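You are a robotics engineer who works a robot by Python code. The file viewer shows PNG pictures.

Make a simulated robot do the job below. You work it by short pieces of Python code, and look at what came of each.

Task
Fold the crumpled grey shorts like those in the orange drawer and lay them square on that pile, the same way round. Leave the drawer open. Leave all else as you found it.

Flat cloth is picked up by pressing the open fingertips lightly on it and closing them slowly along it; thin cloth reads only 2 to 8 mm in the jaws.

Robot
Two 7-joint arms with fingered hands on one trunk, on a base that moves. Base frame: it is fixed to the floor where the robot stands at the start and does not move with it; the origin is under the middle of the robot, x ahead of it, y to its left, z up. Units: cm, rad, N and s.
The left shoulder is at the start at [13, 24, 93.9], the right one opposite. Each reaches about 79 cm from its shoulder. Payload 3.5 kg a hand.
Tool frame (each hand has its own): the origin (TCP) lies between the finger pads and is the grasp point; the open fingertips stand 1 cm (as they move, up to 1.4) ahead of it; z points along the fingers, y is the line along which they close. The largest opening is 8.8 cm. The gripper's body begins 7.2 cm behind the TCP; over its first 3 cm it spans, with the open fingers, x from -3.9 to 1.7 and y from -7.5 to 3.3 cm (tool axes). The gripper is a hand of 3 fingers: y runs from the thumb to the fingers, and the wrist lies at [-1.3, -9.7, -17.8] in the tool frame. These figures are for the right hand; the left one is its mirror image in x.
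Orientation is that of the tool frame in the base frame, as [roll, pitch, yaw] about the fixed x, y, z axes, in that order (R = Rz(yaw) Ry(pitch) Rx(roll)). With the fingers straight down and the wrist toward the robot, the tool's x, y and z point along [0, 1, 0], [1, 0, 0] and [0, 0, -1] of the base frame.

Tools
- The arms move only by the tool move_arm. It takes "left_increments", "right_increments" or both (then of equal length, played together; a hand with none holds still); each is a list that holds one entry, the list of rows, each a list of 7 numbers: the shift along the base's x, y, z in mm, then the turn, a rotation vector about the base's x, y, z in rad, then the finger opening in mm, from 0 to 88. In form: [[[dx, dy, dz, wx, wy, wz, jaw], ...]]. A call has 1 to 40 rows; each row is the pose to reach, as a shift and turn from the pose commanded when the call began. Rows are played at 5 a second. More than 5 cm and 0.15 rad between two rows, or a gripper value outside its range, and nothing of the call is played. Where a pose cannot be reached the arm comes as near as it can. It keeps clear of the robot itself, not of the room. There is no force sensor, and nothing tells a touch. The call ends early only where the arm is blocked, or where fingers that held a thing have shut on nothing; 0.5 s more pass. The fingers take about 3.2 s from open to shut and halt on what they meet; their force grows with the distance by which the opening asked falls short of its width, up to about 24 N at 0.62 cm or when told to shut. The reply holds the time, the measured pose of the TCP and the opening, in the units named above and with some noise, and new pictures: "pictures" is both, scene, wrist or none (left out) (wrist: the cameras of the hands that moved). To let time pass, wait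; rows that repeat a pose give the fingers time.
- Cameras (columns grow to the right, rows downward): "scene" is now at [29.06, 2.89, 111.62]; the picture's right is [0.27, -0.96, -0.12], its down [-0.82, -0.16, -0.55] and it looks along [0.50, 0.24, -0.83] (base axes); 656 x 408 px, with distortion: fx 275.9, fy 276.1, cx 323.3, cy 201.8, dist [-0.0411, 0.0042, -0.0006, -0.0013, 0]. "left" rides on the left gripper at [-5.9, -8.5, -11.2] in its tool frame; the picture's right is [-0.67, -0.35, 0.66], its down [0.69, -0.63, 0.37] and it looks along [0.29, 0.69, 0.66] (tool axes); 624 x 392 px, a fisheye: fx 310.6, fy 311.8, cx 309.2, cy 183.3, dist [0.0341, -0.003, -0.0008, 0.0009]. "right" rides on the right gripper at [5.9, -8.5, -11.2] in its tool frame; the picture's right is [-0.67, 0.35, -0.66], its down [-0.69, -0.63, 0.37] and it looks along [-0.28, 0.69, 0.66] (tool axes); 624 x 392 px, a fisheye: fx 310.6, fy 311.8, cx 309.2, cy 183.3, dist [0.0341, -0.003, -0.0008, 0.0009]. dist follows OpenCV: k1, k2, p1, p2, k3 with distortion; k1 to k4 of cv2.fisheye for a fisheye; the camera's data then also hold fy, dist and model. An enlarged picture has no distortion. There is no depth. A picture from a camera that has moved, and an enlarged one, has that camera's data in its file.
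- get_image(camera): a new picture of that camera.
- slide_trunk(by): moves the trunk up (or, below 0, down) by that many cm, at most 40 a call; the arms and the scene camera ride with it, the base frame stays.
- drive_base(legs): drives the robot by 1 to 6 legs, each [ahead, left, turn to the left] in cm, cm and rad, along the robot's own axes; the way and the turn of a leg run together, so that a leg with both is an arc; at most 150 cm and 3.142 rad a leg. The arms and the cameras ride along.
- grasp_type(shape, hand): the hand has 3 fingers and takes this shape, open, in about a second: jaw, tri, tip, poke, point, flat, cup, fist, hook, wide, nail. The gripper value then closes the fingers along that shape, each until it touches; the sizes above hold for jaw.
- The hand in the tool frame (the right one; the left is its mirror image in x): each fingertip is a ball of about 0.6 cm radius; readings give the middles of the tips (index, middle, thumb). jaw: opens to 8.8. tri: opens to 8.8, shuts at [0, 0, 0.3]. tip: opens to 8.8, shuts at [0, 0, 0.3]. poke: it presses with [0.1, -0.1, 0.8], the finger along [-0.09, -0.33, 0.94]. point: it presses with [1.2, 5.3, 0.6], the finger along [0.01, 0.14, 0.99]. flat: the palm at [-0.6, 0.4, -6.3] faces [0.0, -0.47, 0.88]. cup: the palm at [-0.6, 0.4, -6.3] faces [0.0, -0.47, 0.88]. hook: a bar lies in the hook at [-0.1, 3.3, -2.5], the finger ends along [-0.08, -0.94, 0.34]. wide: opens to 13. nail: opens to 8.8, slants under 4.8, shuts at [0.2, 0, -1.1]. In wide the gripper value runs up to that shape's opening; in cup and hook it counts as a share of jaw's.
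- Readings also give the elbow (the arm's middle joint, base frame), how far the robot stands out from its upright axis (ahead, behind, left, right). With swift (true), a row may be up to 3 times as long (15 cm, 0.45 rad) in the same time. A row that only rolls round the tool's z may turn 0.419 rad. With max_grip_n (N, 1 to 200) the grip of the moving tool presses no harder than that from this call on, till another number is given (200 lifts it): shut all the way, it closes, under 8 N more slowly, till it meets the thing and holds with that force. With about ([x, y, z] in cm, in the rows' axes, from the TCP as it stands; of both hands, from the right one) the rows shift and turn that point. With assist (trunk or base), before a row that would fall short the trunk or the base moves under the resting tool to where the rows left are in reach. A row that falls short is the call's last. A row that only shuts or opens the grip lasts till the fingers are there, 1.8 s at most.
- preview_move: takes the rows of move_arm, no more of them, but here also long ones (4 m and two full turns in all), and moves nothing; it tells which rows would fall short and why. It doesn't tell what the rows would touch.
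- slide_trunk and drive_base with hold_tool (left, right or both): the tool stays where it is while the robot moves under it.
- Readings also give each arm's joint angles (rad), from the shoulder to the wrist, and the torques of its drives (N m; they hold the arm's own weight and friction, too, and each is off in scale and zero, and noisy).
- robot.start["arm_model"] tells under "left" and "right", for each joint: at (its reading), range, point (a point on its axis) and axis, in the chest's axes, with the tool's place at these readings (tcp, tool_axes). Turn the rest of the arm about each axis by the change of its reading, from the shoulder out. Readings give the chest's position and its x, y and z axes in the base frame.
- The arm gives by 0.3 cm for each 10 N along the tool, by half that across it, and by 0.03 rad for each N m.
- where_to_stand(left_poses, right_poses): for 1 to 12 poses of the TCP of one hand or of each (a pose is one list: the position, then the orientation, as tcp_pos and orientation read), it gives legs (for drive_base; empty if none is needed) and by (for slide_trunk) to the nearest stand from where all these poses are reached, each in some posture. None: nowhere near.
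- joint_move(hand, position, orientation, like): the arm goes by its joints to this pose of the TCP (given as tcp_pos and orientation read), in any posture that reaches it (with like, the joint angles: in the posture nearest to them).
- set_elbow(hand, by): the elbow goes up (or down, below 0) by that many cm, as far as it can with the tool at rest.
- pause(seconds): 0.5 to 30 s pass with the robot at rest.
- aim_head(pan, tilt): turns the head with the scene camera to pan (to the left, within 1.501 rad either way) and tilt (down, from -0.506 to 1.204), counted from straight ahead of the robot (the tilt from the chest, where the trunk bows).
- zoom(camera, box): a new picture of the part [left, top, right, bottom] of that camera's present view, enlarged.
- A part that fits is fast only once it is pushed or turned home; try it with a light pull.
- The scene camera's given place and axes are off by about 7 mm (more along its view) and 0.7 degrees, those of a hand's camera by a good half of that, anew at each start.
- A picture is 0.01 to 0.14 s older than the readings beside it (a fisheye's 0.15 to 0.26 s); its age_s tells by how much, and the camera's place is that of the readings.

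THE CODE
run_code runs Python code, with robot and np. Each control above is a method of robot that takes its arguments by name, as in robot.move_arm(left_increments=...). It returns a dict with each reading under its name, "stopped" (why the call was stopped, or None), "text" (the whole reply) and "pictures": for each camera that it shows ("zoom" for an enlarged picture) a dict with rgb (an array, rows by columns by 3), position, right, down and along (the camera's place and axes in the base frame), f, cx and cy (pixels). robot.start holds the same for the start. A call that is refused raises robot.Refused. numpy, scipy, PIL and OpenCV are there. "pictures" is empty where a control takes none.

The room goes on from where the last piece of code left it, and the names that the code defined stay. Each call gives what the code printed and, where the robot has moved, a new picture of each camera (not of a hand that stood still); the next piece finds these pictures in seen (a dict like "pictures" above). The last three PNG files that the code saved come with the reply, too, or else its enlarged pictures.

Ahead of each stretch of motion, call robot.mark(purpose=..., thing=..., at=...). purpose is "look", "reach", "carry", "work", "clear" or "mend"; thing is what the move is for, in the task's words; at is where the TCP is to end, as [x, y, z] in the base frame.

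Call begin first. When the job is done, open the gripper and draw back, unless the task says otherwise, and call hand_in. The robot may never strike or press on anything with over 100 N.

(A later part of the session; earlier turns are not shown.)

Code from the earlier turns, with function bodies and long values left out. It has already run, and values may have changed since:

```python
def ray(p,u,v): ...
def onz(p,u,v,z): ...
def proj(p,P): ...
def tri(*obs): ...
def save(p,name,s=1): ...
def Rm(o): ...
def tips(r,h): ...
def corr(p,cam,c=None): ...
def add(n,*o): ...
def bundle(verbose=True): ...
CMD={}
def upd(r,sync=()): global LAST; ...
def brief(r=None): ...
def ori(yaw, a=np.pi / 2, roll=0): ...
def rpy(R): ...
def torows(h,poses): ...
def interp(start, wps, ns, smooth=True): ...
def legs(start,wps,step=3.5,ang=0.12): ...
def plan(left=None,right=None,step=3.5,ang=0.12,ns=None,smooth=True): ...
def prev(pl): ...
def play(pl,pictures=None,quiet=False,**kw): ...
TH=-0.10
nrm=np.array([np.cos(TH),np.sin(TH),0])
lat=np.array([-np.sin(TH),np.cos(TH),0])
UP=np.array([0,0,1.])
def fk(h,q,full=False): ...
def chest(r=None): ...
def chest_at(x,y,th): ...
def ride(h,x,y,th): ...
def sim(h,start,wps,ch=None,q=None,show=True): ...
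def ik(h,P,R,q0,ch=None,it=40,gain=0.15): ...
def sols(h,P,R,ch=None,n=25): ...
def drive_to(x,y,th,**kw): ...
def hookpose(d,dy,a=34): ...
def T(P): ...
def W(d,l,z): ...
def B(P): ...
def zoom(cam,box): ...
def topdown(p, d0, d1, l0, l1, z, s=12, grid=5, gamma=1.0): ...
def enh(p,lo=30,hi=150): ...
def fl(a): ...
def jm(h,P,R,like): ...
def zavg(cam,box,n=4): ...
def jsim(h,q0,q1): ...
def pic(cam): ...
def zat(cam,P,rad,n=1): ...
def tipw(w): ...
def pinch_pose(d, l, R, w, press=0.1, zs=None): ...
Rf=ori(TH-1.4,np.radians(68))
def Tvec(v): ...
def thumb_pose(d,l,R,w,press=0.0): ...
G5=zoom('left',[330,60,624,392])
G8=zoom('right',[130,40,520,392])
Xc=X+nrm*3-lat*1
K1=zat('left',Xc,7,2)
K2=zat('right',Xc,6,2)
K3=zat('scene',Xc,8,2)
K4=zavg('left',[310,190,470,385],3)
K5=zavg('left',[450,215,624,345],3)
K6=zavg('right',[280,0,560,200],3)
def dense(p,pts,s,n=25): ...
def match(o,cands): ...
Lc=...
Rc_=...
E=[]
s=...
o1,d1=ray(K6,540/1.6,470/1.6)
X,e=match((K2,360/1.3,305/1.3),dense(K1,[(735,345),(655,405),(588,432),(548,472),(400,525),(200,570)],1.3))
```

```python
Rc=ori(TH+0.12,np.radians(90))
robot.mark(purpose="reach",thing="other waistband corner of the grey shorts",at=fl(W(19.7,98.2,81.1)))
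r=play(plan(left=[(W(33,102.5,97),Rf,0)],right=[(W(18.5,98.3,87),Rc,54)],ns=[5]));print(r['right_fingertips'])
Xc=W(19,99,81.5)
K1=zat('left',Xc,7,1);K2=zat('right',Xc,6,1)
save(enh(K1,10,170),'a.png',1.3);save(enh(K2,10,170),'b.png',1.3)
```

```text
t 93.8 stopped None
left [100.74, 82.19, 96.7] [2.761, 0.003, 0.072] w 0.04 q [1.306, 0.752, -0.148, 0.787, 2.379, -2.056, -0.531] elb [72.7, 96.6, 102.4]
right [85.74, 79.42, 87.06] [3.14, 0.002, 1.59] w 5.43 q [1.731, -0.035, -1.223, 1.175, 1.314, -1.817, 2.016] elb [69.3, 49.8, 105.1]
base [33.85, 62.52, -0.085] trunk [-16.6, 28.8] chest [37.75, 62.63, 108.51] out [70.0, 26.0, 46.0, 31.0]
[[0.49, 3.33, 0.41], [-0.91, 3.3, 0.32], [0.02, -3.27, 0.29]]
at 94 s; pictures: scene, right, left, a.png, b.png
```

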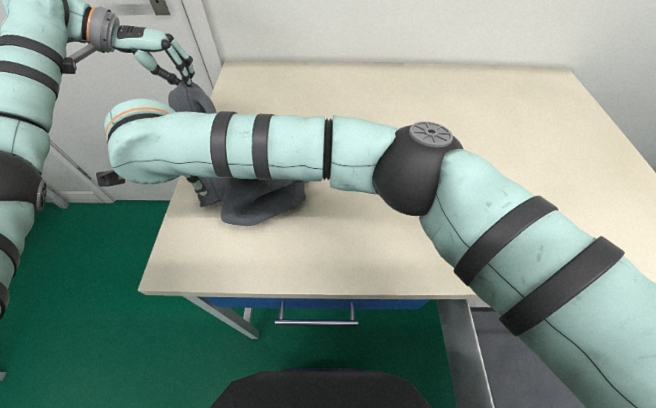

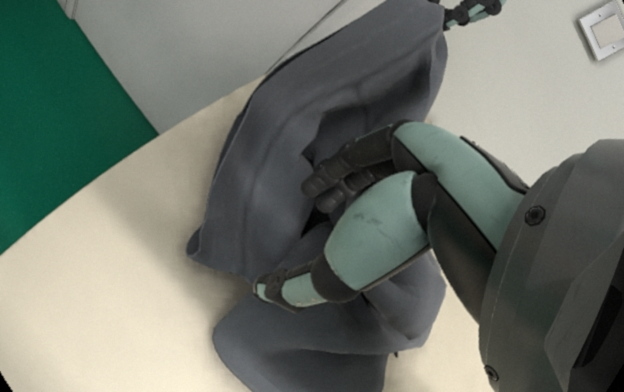

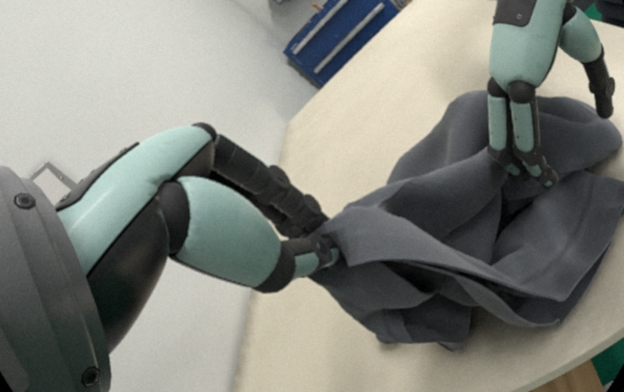

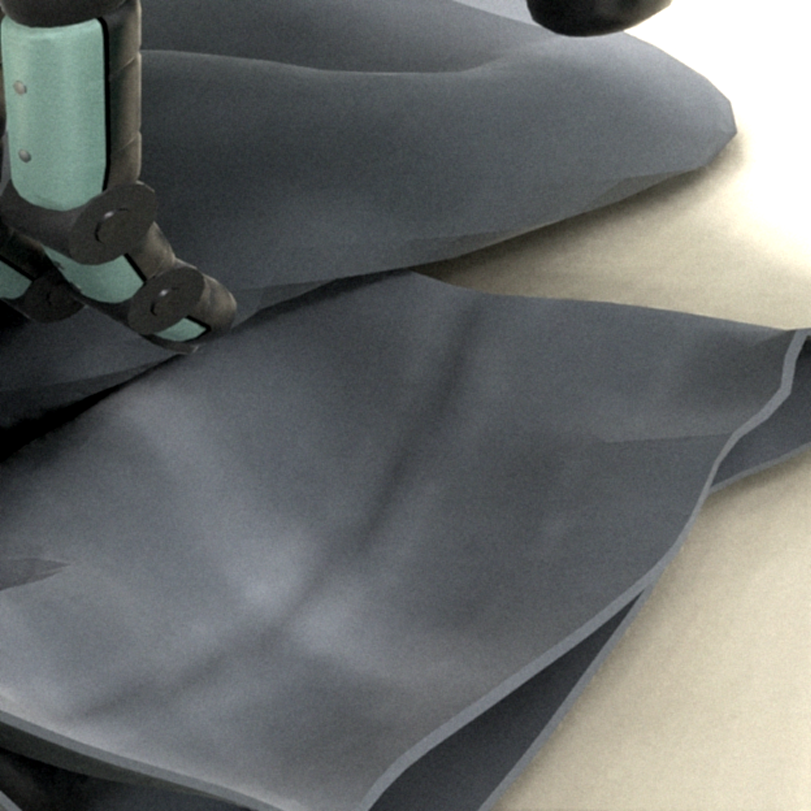

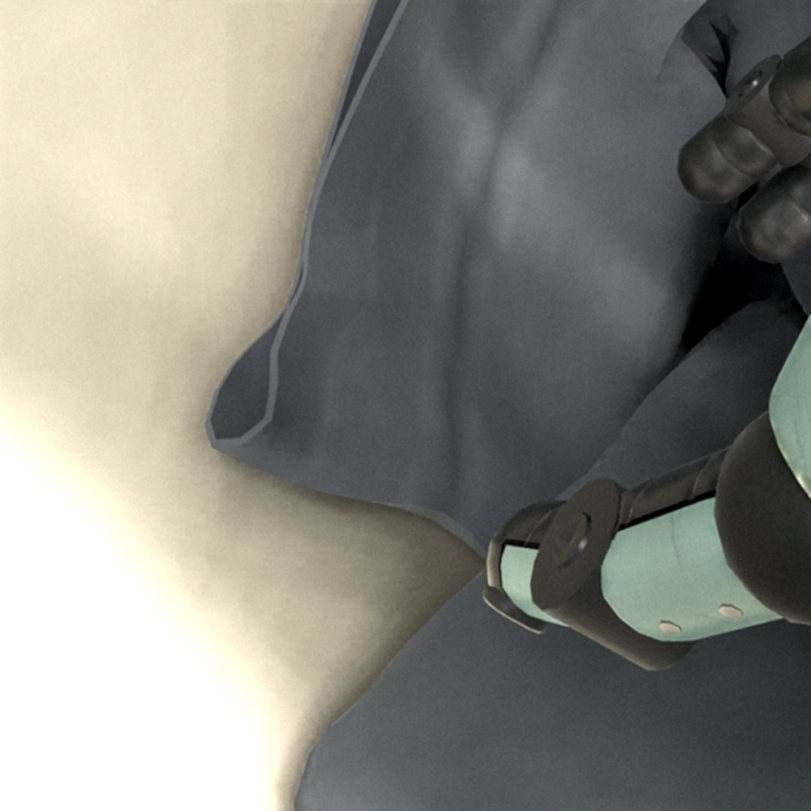

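```python
Lc=dense(K1,[(805,333),(790,360),(785,395),(735,440),(712,480),(680,545),(650,585),(520,680),(410,762),(365,805)],1.3)
for u,v in[(270,418),(275,348),(302,280),(320,180),(360,90),(405,0)]:
    X,e=match((K2,u/1.3,v/1.3),Lc);print('edge',T(X),round(e,2))
Ld=dense(K1,[(490,298),(440,400),(380,520),(300,605),(200,675),(80,715)],1.3)
for u,v in[(452,510),(455,400),(465,250),(500,130)]:
    X,e=match((K2,u/1.3,v/1.3),Ld);print('dark',T(X),round(e,2))
for z in(80.6,81.2):print([T(onz(K2,u/1.3,v/1.3,z)) for u,v in[(213,445),(320,490),(440,513)]])
```

```text
edge [ 17.02 100.28  79.92] 0.0
edge [ 19.08 100.76  77.51] 0.05
edge [ 19.15 101.53  79.76] 0.0
edge [ 19.9  102.55  81.18] 0.23
edge [ 20.34 103.31  82.97] 0.08
edge [ 19.87 103.85  85.71] 0.0
dark [17.75 97.18 80.71] 0.0
dark [19.56 98.17 80.03] 0.0
dark [21.36 99.94 80.83] 0.2
dark [ 21.77 101.32  83.27] 0.19
[array([ 15.83, 100.7 ,  80.6 ]), array([16.48, 99.04, 80.6 ]), array([17.62, 97.28, 80.6 ])]
[array([ 15.59, 100.78,  81.2 ]), array([16.23, 99.17, 81.2 ]), array([17.33, 97.47, 81.2 ])]
at 94 s; pictures: none, as the robot has not moved
```

```python
Rc=ori(TH+0.45,np.radians(90));Pc=W(20.0,100.1,81.1)
robot.mark(purpose="reach",thing="other waistband corner of the grey shorts",at=fl(Pc))
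pl=plan(right=[(W(19.5,99.8,84.5),Rc,48),(Pc,Rc,48)],ns=[3,4]);rr=prev(pl)
if 'every row' in rr['text']:
    r=play(pl);print(r['right_fingertips'])
    K1=zat('left',Pc,7,1);K2=zat('right',Pc,6,1)
    save(enh(K1,10,170),'a.png',1.3);save(enh(K2,10,170),'b.png',1.3)
```

```text
every row is in reach
right fingertips at the last pose, as now bent (base frame): [[90.3, 82.7, 80.8], [90.8, 81.3, 80.9], [84.3, 79.9, 80.9]]
t 95.6 stopped None
left [100.68, 82.16, 96.74] [2.763, 0.003, 0.072] w 0.04 q [1.306, 0.752, -0.148, 0.791, 2.379, -2.056, -0.529] elb [72.7, 96.6, 102.4]
right [87.34, 81.08, 81.26] [3.14, 0.0, 1.916] w 4.77 q [1.71, -0.035, -1.391, 1.051, 1.213, -1.314, 1.557] elb [69.1, 49.6, 103.9]
base [33.85, 62.52, -0.085] trunk [-16.6, 28.8] chest [37.7, 62.59, 108.49] out [69.0, 26.0, 46.0, 31.0]
[[0.51, 3.02, 0.38], [-0.94, 3.0, 0.35], [0.03, -3.17, 0.26]]
at 96 s; pictures: scene, right, a.png, b.png
```

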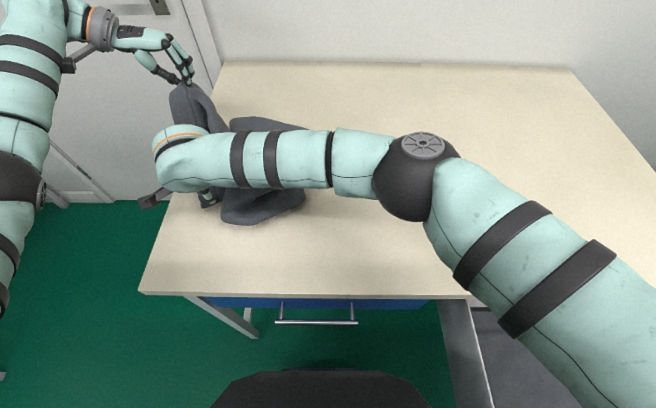

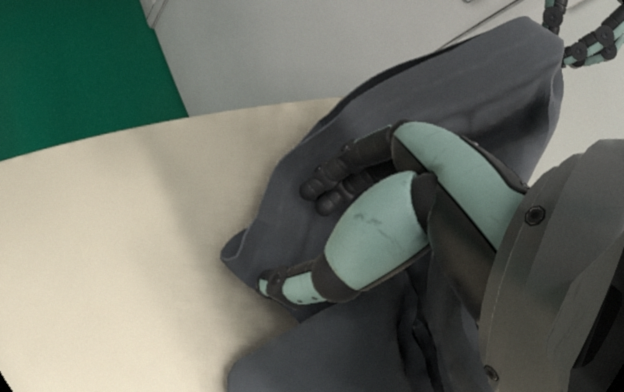

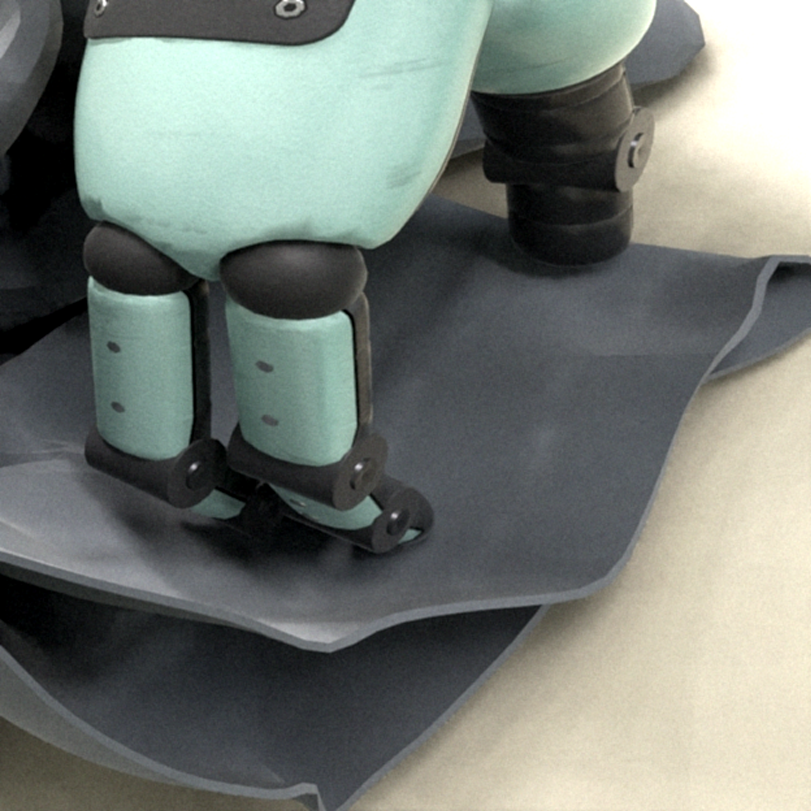

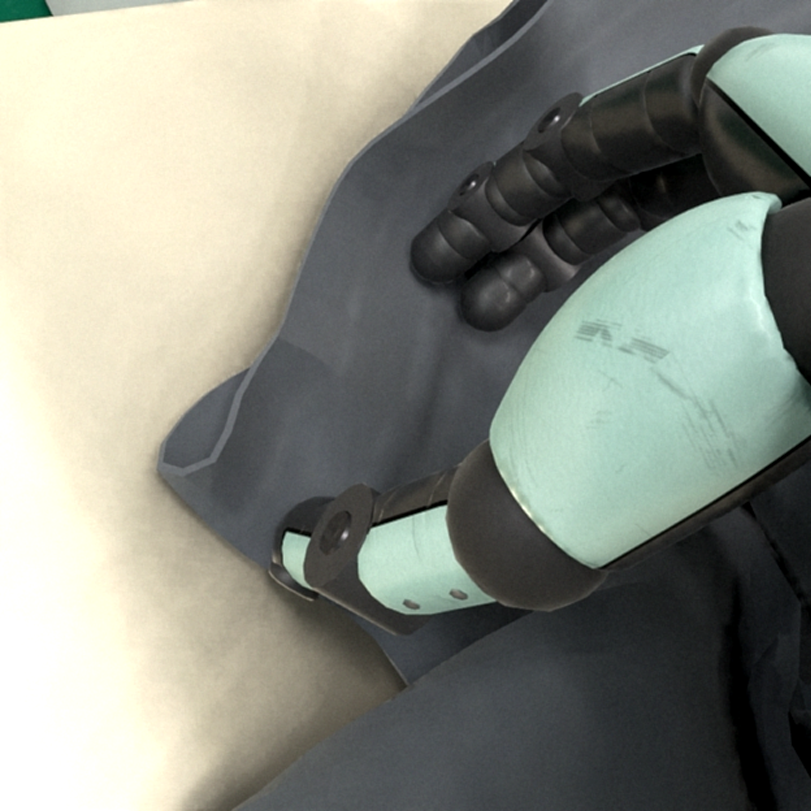

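```python
robot.mark(purpose="work",thing="other waistband corner of the grey shorts",at=fl(Pc))
ws=[44,40,36,32,28,24,20,16,12,8,4,0,0]
r=play({'right':[(Pc,Rc,w) for w in ws]});print(r['right_fingertips'])
K1=zat('left',Pc,7,1);K2=zat('right',Pc,6,1)
save(enh(K1,10,170),'a.png',1.3);save(enh(K2,10,170),'b.png',1.3)
```

```text
t 100.0 stopped None
left [100.72, 82.17, 96.74] [2.763, 0.003, 0.072] w 0.04 q [1.306, 0.752, -0.148, 0.789, 2.379, -2.056, -0.529] elb [72.7, 96.6, 102.4]
right [87.36, 81.09, 81.26] [3.142, 0.0, 1.916] w 0.7 q [1.71, -0.037, -1.389, 1.051, 1.215, -1.316, 1.557] elb [69.1, 49.6, 103.9]
base [33.85, 62.52, -0.085] trunk [-16.6, 28.8] chest [37.73, 62.6, 108.48] out [70.0, 26.0, 46.0, 31.0]
[[0.59, 0.85, 0.3], [-0.85, 0.92, 0.19], [0.07, -0.51, 0.05]]
at 100 s; pictures: scene, right, a.png, b.png
```

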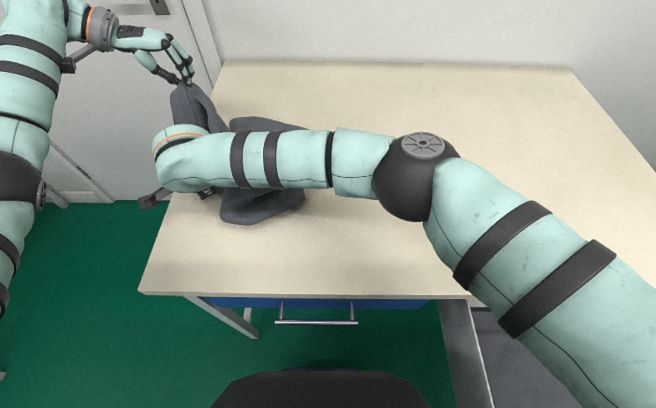

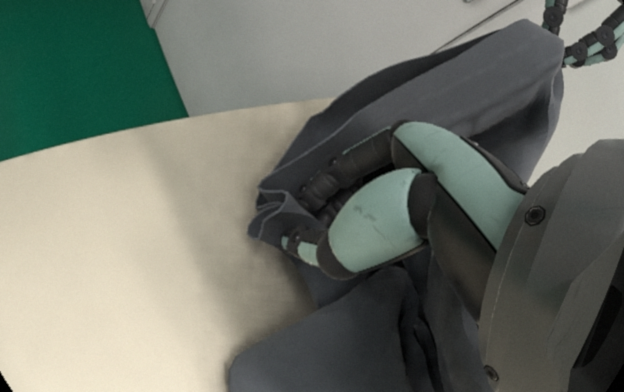

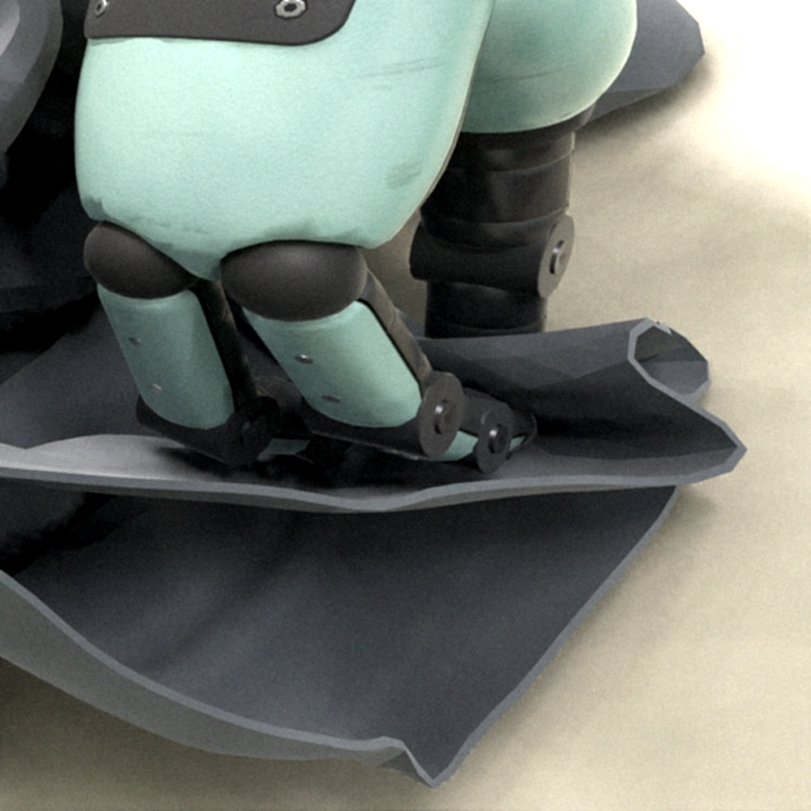

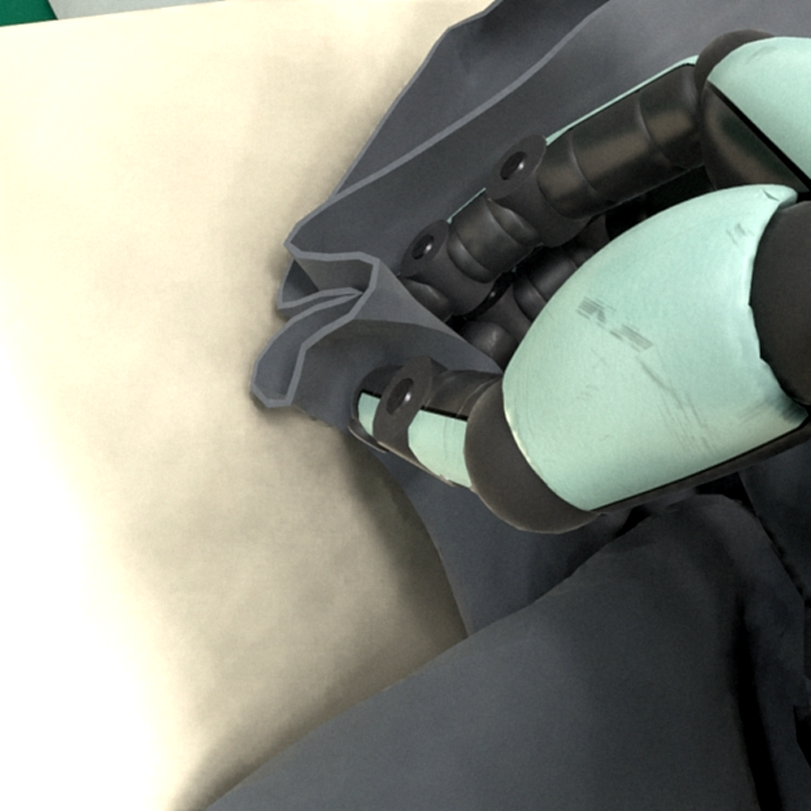

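```python
CMD['left'][2]=0;CMD['right'][2]=0
D=np.radians
Lw=[(W(33,102,104),Rf,0),(W(30,99,116),ori(TH-1.1,D(60)),0),(W(22,88,131),ori(TH-0.6,D(45)),0)]
Rw=[(W(19,98,90),Rc,0),(W(18,85,108),ori(TH+0.6,D(72)),0),(W(22,66.5,131),ori(TH+0.8,D(45)),0)]
pl=plan(left=Lw,right=Rw,ns=[4,7,9]);prev(pl)
print([round(float(np.linalg.norm(a[0]-b[0])),1) for a,b in zip(pl['left'],pl['right'])])
q=sim('left',CMD['left'],Lw);q=sim('right',CMD['right'],Rw)
```

```text
every row is in reach
left fingertips at the last pose, as now bent (base frame): [[88.4, 68.1, 130.8], [89.0, 69.1, 130.8], [87.7, 69.0, 130.0]]
right fingertips at the last pose, as now bent (base frame): [[86.3, 48.4, 131.5], [87.2, 47.2, 131.6], [85.7, 47.3, 130.7]]
[20.6, 20.5, 20.4, 20.2, 20.0, 19.8, 19.7, 19.7, 19.8, 19.9, 20.1, 20.2, 20.3, 20.4, 20.4, 20.5, 20.6, 20.8, 21.1, 21.5]
[100.51  81.76 104.  ] err 0.00 q [ 1.46  0.74 -0.07  0.71  2.38 -2.21 -0.37] elbow [ 74.01  95.21 106.39] wrist [100.68  97.46 116.86]
[ 97.23  79.07 116.  ] err 0.00 q [ 1.39  0.83  0.02  1.25  2.21 -1.87  0.06] elbow [ 72.66  98.33 105.62] wrist [ 92.15  95.65 126.56]
[ 88.17  68.93 131.  ] err 0.00 q [ 1.63  0.94 -0.22  1.86  1.57 -1.58  0.98] elbow [ 72.53  98.51 112.98] wrist [ 74.13  82.42 136.73]
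[86.18 79.18 90.  ] err 0.00 q [ 1.81  0.11 -1.28  1.26  1.38 -1.51  1.62] elbow [ 70.69  46.76 108.29] wrist [ 77.51  74.67 107.78]
[ 83.89  66.34 108.  ] err 0.00 q [ 1.88  0.71 -1.06  1.95  1.45 -1.56  1.6 ] elbow [ 69.77  30.09 116.13] wrist [ 71.59  58.18 121.92]
[ 86.02  47.54 131.  ] err 0.00 q [ 1.72  1.22 -0.51  1.79  1.81 -1.1   0.69] elbow [ 60.67  16.56 116.93] wrist [ 71.98  34.05 136.73]
at 100 s; pictures: scene
```

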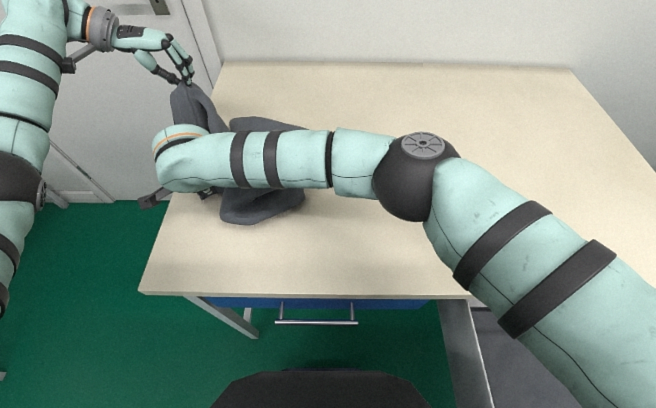

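```python
robot.mark(purpose="work",thing="grey shorts",at=fl(Rw[-1][0]))
r=play(pl);print(r['left_fingertips'],r['right_fingertips'])
if not r['stopped']:
    r=upd(robot.aim_head(pan=0.0,tilt=0.33))
save(enh(pic('scene'),0,200),'a.png',2)
```

```text
t 105.2 stopped None
left [88.19, 68.86, 130.77] [2.36, 0.0, 0.873] w 0.0 q [1.653, 1.023, -0.293, 1.876, 1.59, -1.497, 0.998] elb [71.3, 100.1, 114.4]
right [85.93, 47.43, 131.15] [2.353, -0.006, 2.268] w 0.44 q [1.717, 1.222, -0.499, 1.806, 1.803, -1.112, 0.712] elb [60.5, 16.4, 117.1]
base [33.85, 62.52, -0.085] trunk [-16.6, 28.8] chest [37.65, 62.42, 108.57] out [56.0, 26.0, 48.0, 52.0]
[[-0.46, 0.16, 0.39], [1.09, 0.06, 0.1], [-0.19, -1.01, 0.27]] [[0.5, 0.94, 0.42], [-1.02, 0.93, 0.34], [0.03, -0.39, 0.09]]
at 107 s; pictures: scene, right, left, a.png
```

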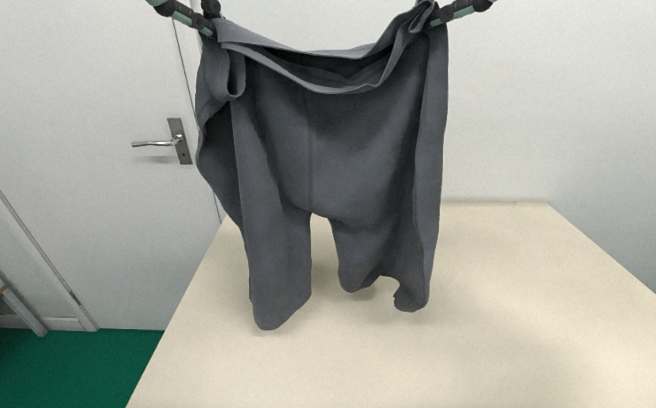

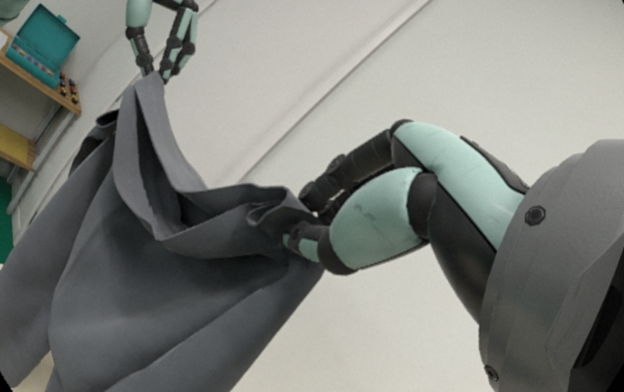

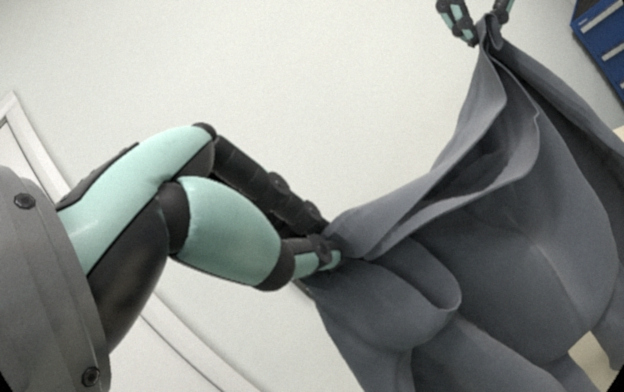

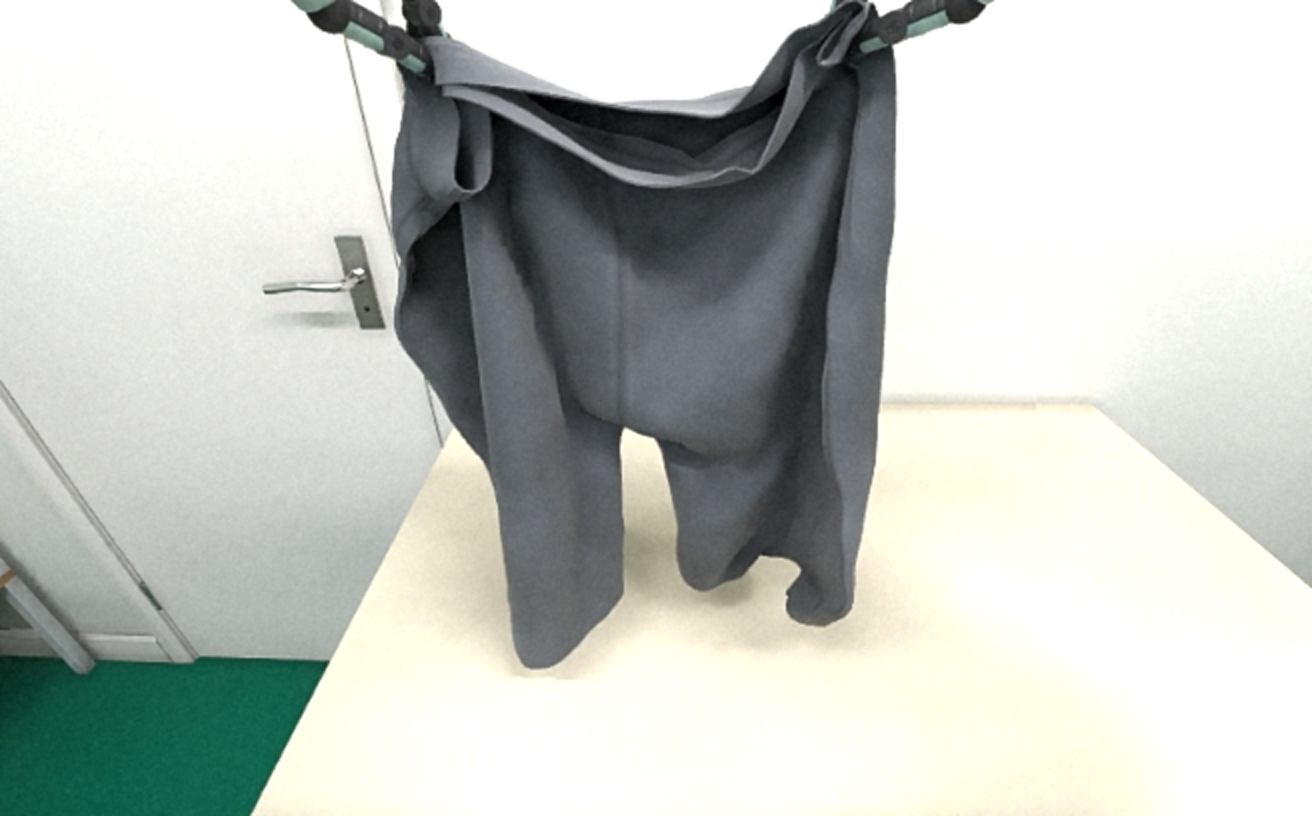

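```python
def sym(d,z,a,yl,yr,l=87.7,rr=64.3): return (W(d,l,z),ori(TH+yl,D(a)),0),(W(d,rr,z),ori(TH+yr,D(a)),0)
Q=[sym(-2,132,45,-0.85,0.95),sym(1,123,45,-0.95,1.0),sym(14,103,55,-0.9,0.95),sym(30,89,62,-0.65,0.8),sym(43.5,82.7,62,-0.5,0.7)]
Lw=[q[0] for q in Q];Rw=[q[1] for q in Q]
pl=plan(left=Lw,right=Rw,ns=[9,4,7,7,6]);prev(pl)
q=sim('left',CMD['left'],Lw);q=sim('right',CMD['right'],Rw)
```

```text
left hand would fall short: row 25, 26, 27, 28, 29, 30, 31, 32, 33 (row 25: joint 1, 2 at its end (1 is at the shoulder); short by 1.1 cm and 0.017 rad; another posture of the arm reaches the last pose; with assist the robot looks for a place from which the rows are in reach)
left fingertips at the last pose, as now bent (base frame): [[109.7, 65.8, 82.2], [110.2, 67.0, 82.3], [108.9, 66.7, 81.7]]
right fingertips at the last pose, as now bent (base frame): [[107.8, 44.1, 82.9], [108.5, 42.8, 82.9], [106.9, 43.0, 82.5]]
[ 64.26  71.03 132.  ] err 0.00 q [ 1.75  1.45 -0.05  2.29  2.17 -1.42  1.27] elbow [ 61.86 108.45 119.62] wrist [ 53.99  87.57 137.73]
[ 67.24  70.73 123.  ] err 0.03 q [ 1.18  1.38  0.21  2.48  2.   -1.18  1.04] elbow [ 61.97 110.49 110.9 ] wrist [ 58.71  88.22 128.76]
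[ 80.18  69.43 103.  ] err 0.02 q [-0.99  2.21  1.24  2.28  0.28 -0.15  1.66] elbow [ 57.45 109.08 120.26] wrist [ 71.45  85.38 112.02]
[96.1  67.83 89.  ] err 6.41 q [-1.12  2.54  1.06  1.86 -0.33 -0.27  2.4 ] elbow [ 64.84 102.73 118.62] wrist [ 81.01  84.47 103.44]
[109.53  66.48  82.7 ] err 19.02 q [-1.12  2.54  0.99  1.78 -0.27 -0.4   2.48] elbow [ 64.81 102.85 118.47] wrist [ 82.56  86.9  102.46]
[ 61.92  47.74 132.  ] err 0.00 q [ 1.58  1.65 -0.    2.25  2.3  -1.15  0.96] elbow [ 47.84  10.59 119.04] wrist [ 50.05  32.31 137.73]
[ 64.91  47.44 123.  ] err 0.00 q [ 1.03  1.43  0.34  2.46  2.09 -1.11  0.91] elbow [ 50.83   9.69 110.18] wrist [ 53.83  31.44 128.72]
[ 77.84  46.15 103.  ] err 0.03 q [ 0.85  1.48 -0.42  2.38  1.48 -0.56  0.5 ] elbow [ 49.45   9.21 107.71] wrist [ 66.83  31.68 112.01]
[93.76 44.55 89.  ] err 0.00 q [ 1.    1.02 -0.75  1.75  1.35 -0.61  0.22] elbow [58.56 15.68 98.52] wrist [ 81.66  32.68 100.15]
[107.19  43.2   82.7 ] err 0.00 q [ 1.18  0.61 -0.71  0.92  1.74 -0.58 -0.51] elbow [66.   26.42 96.1 ] wrist [93.97 32.6  93.85]
at 110 s; pictures: scene
```

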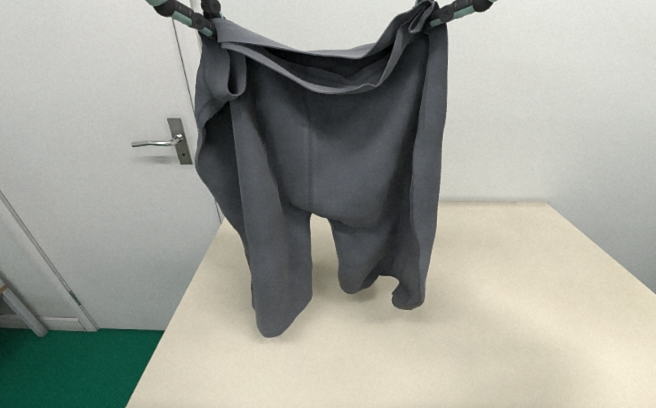

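```python
def pv(pl):
    r=robot.preview_move(**{h+'_increments':[torows(h,p)] for h,p in pl.items()});t=r['text'].split('\n');t=[x for x in t if 'fingertips' not in x];print(t);return 'every row' in r['text']
for Q in ([sym(-1,132,58,-0.6,0.7),sym(3,123,64,-0.6,0.7),sym(17,103,70,-0.55,0.7),sym(31,89,66,-0.5,0.7),sym(43.5,82.7,62,-0.5,0.7)],
          [sym(2,131,55,-0.6,0.7),sym(7,122,62,-0.6,0.7),sym(20,103,66,-0.55,0.7),sym(32,89,64,-0.5,0.7),sym(43.5,82.7,62,-0.5,0.7)]):
    Lw=[q[0] for q in Q];Rw=[q[1] for q in Q]
    pl=plan(left=Lw,right=Rw,ns=[9,4,7,7,6])
    if pv(pl): break
q=sim('left',CMD['left'],Lw);q=sim('right',CMD['right'],Rw)
```

```text
['every row is in reach']
[ 65.25  70.93 132.  ] err 0.00 q [ 2.23  1.43 -0.52  2.18  2.35 -1.77  1.54] elbow [ 60.49 105.84 126.03] wrist [ 52.58  83.27 141.95]
[ 69.23  70.53 123.  ] err 0.00 q [ 1.98  1.5  -0.54  2.36  2.18 -1.57  1.47] elbow [ 60.86 107.85 122.38] wrist [ 57.43  82.13 134.74]
[ 83.16  69.13 103.  ] err 0.00 q [ 1.42  1.31 -0.83  2.34  1.37 -1.26  1.32] elbow [ 66.23 107.07 111.38] wrist [ 71.85  79.33 116.4 ]
[97.09 67.73 89.  ] err 0.00 q [ 1.16  0.97 -0.93  1.81  0.86 -0.86  1.02] elbow [ 69.11 102.09 100.5 ] wrist [ 84.54  77.87 101.31]
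[109.53  66.48  82.7 ] err 0.00 q [ 1.34  0.69 -1.18  1.04  1.04 -0.3   0.5 ] elbow [ 73.25  93.05 100.11] wrist [96.31 77.08 93.85]
[ 62.92  47.64 132.  ] err 0.00 q [ 2.19  1.54 -0.52  2.17  2.39 -1.62  1.35] elbow [ 50.17  13.69 124.69] wrist [ 49.07  36.64 141.95]
[ 66.9   47.24 123.  ] err 0.00 q [ 1.89  1.62 -0.5   2.35  2.24 -1.42  1.24] elbow [ 49.57  11.87 121.3 ] wrist [ 53.99  36.88 134.74]
[ 80.83  45.85 103.  ] err 0.00 q [ 1.32  1.41 -0.76  2.32  1.48 -1.05  1.01] elbow [ 55.1   11.58 111.44] wrist [ 69.01  36.22 116.4 ]
[94.76 44.45 89.  ] err 0.00 q [ 1.13  1.05 -0.9   1.75  1.18 -0.66  0.53] elbow [ 60.13  15.93 101.2 ] wrist [ 82.21  34.31 101.3 ]
[107.19  43.2   82.7 ] err 0.00 q [ 1.22  0.65 -0.85  0.92  1.85 -0.51 -0.54] elbow [66.29 25.75 97.4 ] wrist [93.97 32.6  93.85]
at 113 s; pictures: scene
```

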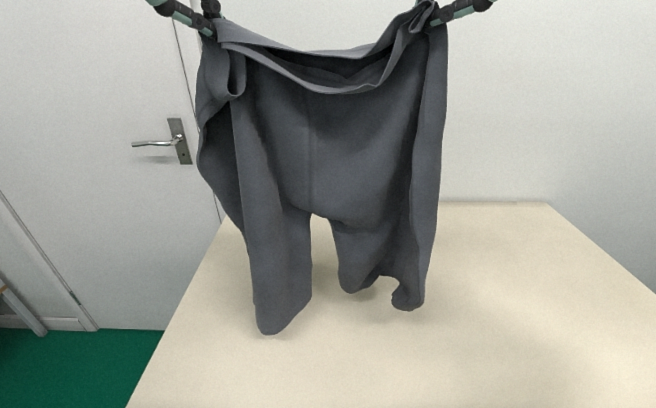

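```python
robot.mark(purpose="work",thing="grey shorts",at=fl(Rw[-1][0]))
pl=plan(left=Lw,right=Rw,ns=[11,4,7,7,7])
r=play(pl);print(r['left_fingertips'],r['right_fingertips'])
r=upd(robot.aim_head(pan=0.0,tilt=0.75))
def look(d0=-12,d1=58,l0=38,l1=112,z=80.5,s=14,lo=20,hi=190,name='a.png'):
    p=pic('scene');uv=proj(p,[W(d,l,z) for d in(d0,d1) for l in(l0,l1)])
    box=[max(0,uv[:,0].min()),max(0,uv[:,1].min()),min(656,uv[:,0].max()),min(408,uv[:,1].max())]
    Z=zoom('scene',box);save(enh(topdown(Z,d0,d1,l0,l1,z,s=s),lo,hi),name);return Z
Z=look();save(enh(Z,20,190),'b.png',2)
```

```text
t 120.8 stopped None
left [109.61, 66.39, 82.52] [2.66, -0.002, 0.969] w 0.0 q [1.189, 0.595, -0.799, 1.072, 1.052, -0.504, 0.258] elb [71.8, 92.39, 95.8]
right [107.12, 43.09, 82.75] [2.653, -0.003, 2.171] w 0.4 q [1.216, 0.681, -0.853, 0.977, 1.817, -0.501, -0.482] elb [65.9, 25.0, 97.5]
base [33.85, 62.52, -0.085] trunk [-16.6, 28.8] chest [37.74, 62.4, 108.46] out [78.0, 26.0, 40.0, 42.0]
[[-0.43, 0.18, 0.37], [0.83, -0.08, 0.24], [-0.19, -1.01, 0.27]] [[0.5, 0.94, 0.42], [-1.02, 0.93, 0.34], [0.03, -0.39, 0.09]]
at 122 s; pictures: scene, right, left, a.png, b.png
```

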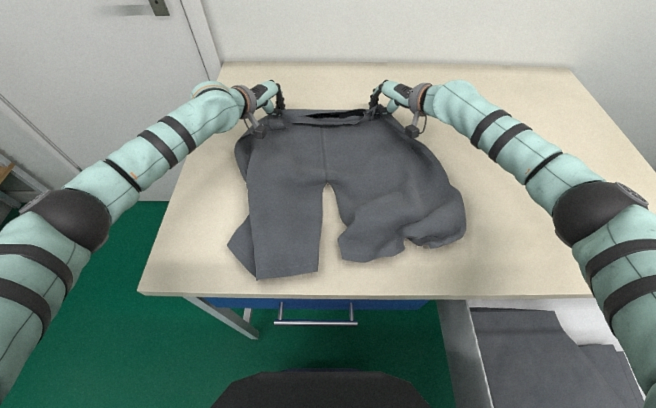

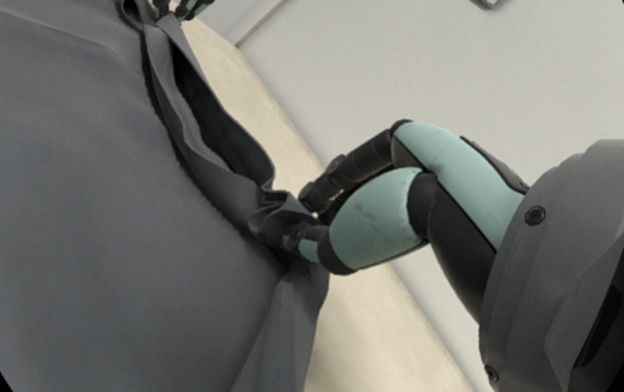

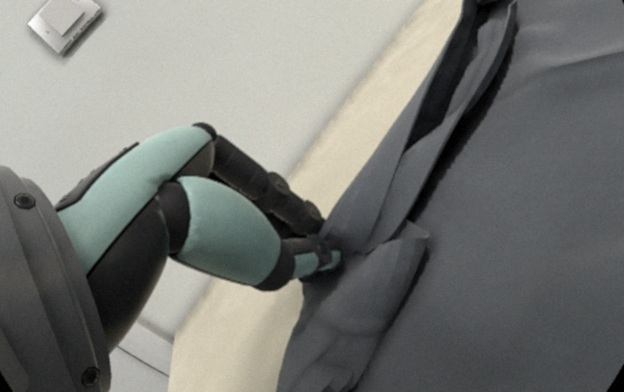

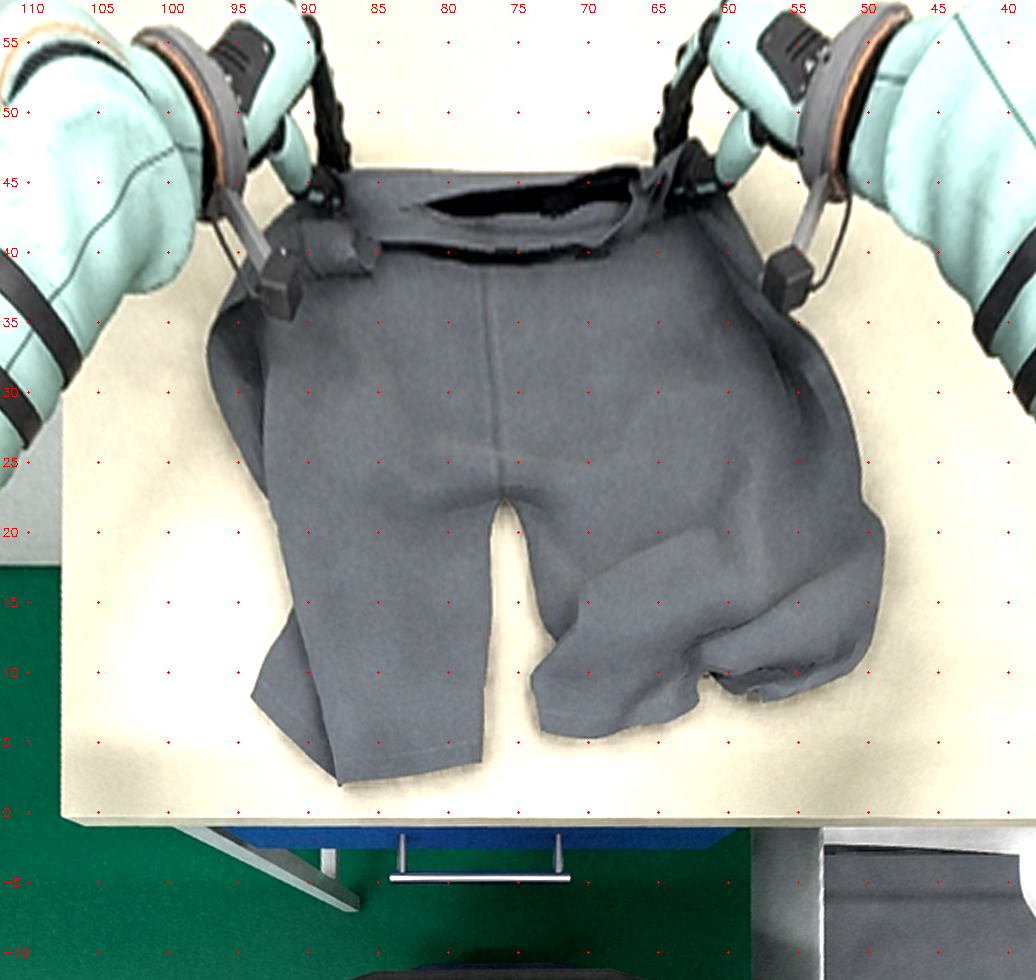

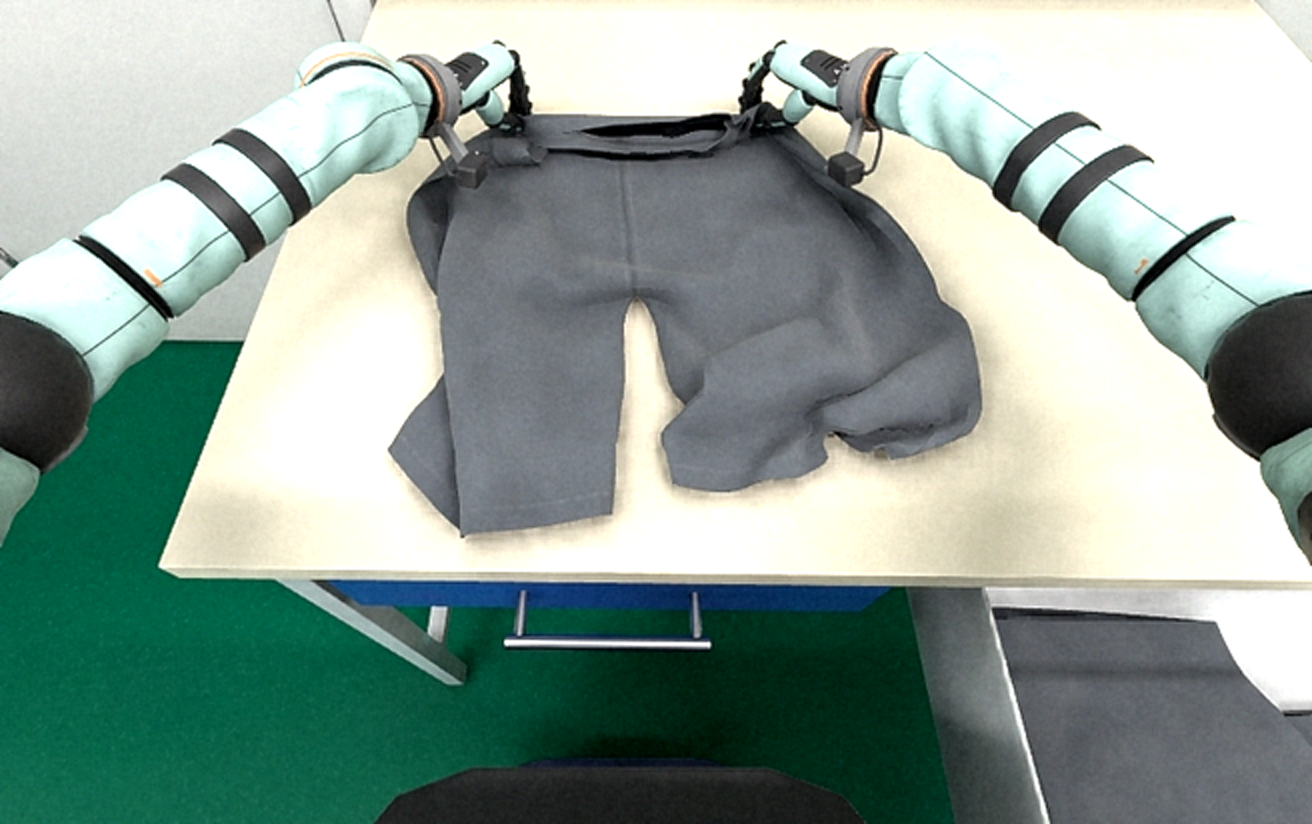

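```python
pL,RL,_=CMD['left'];pR,RR,_=CMD['right']
robot.mark(purpose="clear",thing="grey shorts",at=fl(W(42,58,92)))
Lw=[(pL+nrm*1.2,RL,20),(pL+nrm*1.8+UP*1.5,RL,40),(W(42,95,92),ori(TH-0.7,D(72)),50)]
Rw=[(pR+nrm*1.2,RR,20),(pR+nrm*1.8+UP*1.5,RR,40),(W(42,56,92),ori(TH+0.8,D(72)),50)]
pl=plan(left=Lw,right=Rw,ns=[4,4,5])
if pv(pl): r=play(pl)
Z=look();save(enh(Z,20,190),'b.png',2)
```

```text
['every row is in reach']
t 125.3 stopped None
left [108.85, 73.78, 91.77] [2.831, 0.005, 0.768] w 4.84 q [1.339, 0.799, -0.74, 1.044, 1.787, -0.963, -0.159] elb [72.8, 96.5, 102.6]
right [104.81, 34.95, 92.03] [2.824, 0.0, 2.267] w 4.82 q [1.356, 0.897, -0.826, 0.997, 2.065, -0.974, -0.389] elb [65.4, 20.7, 104.2]
base [33.85, 62.52, -0.085] trunk [-16.6, 28.8] chest [37.8, 62.38, 108.51] out [79.0, 26.0, 44.0, 46.0]
at 126 s; pictures: scene, right, left, a.png, b.png
```

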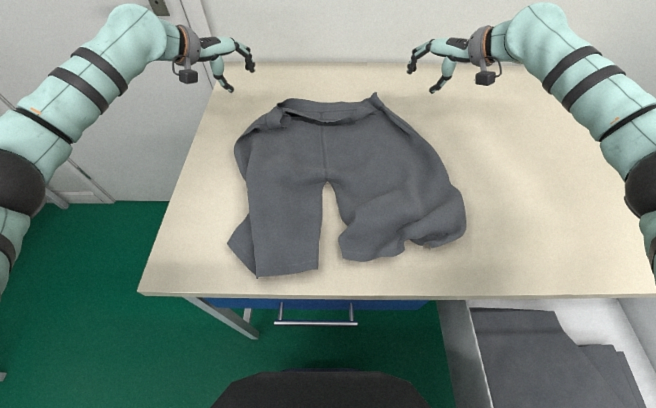

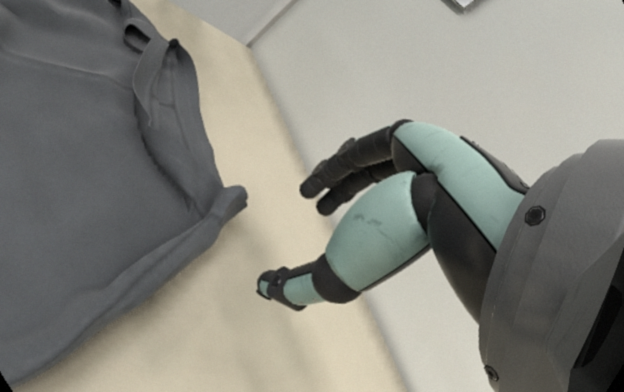

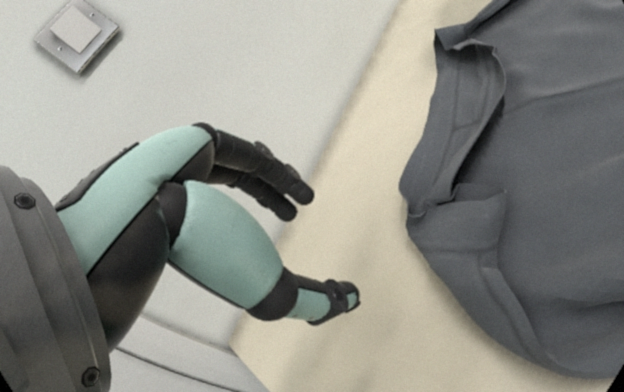

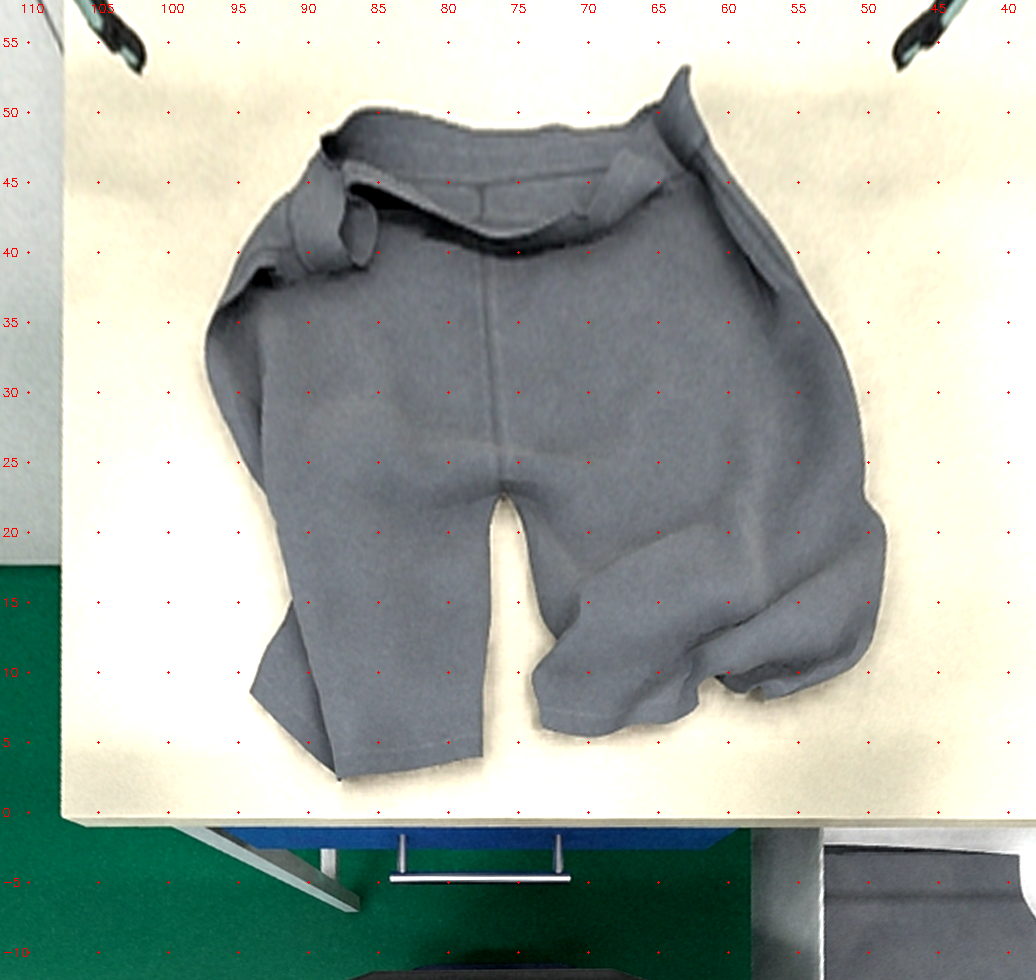

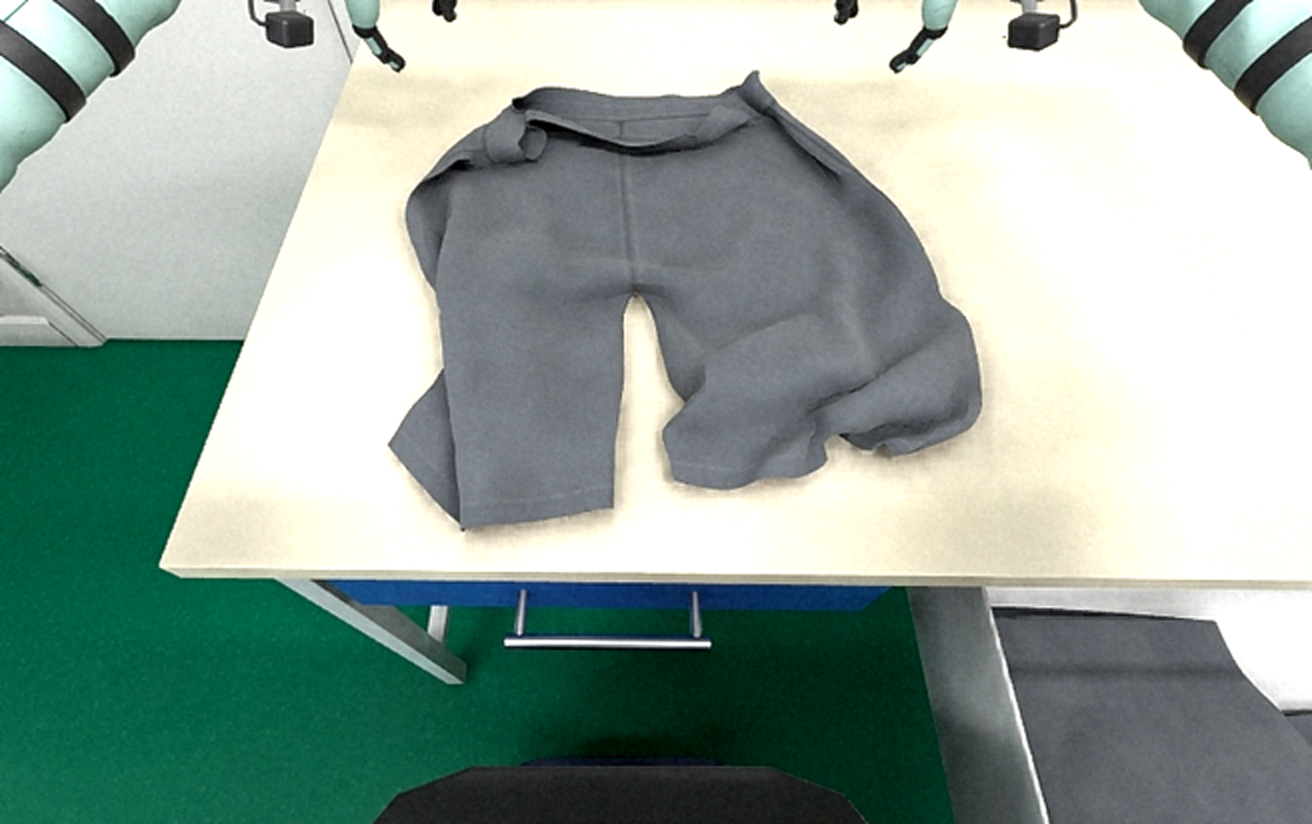

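```python
K1=zat('left',W(40,88,82),8,2);K3=zat('scene',W(41,89,82),9,2)
save(enh(K1,30,150),'a.png',1.5);save(enh(K3,30,150),'b.png',2)
```

```text
at 126 s; pictures: a.png, b.png
```

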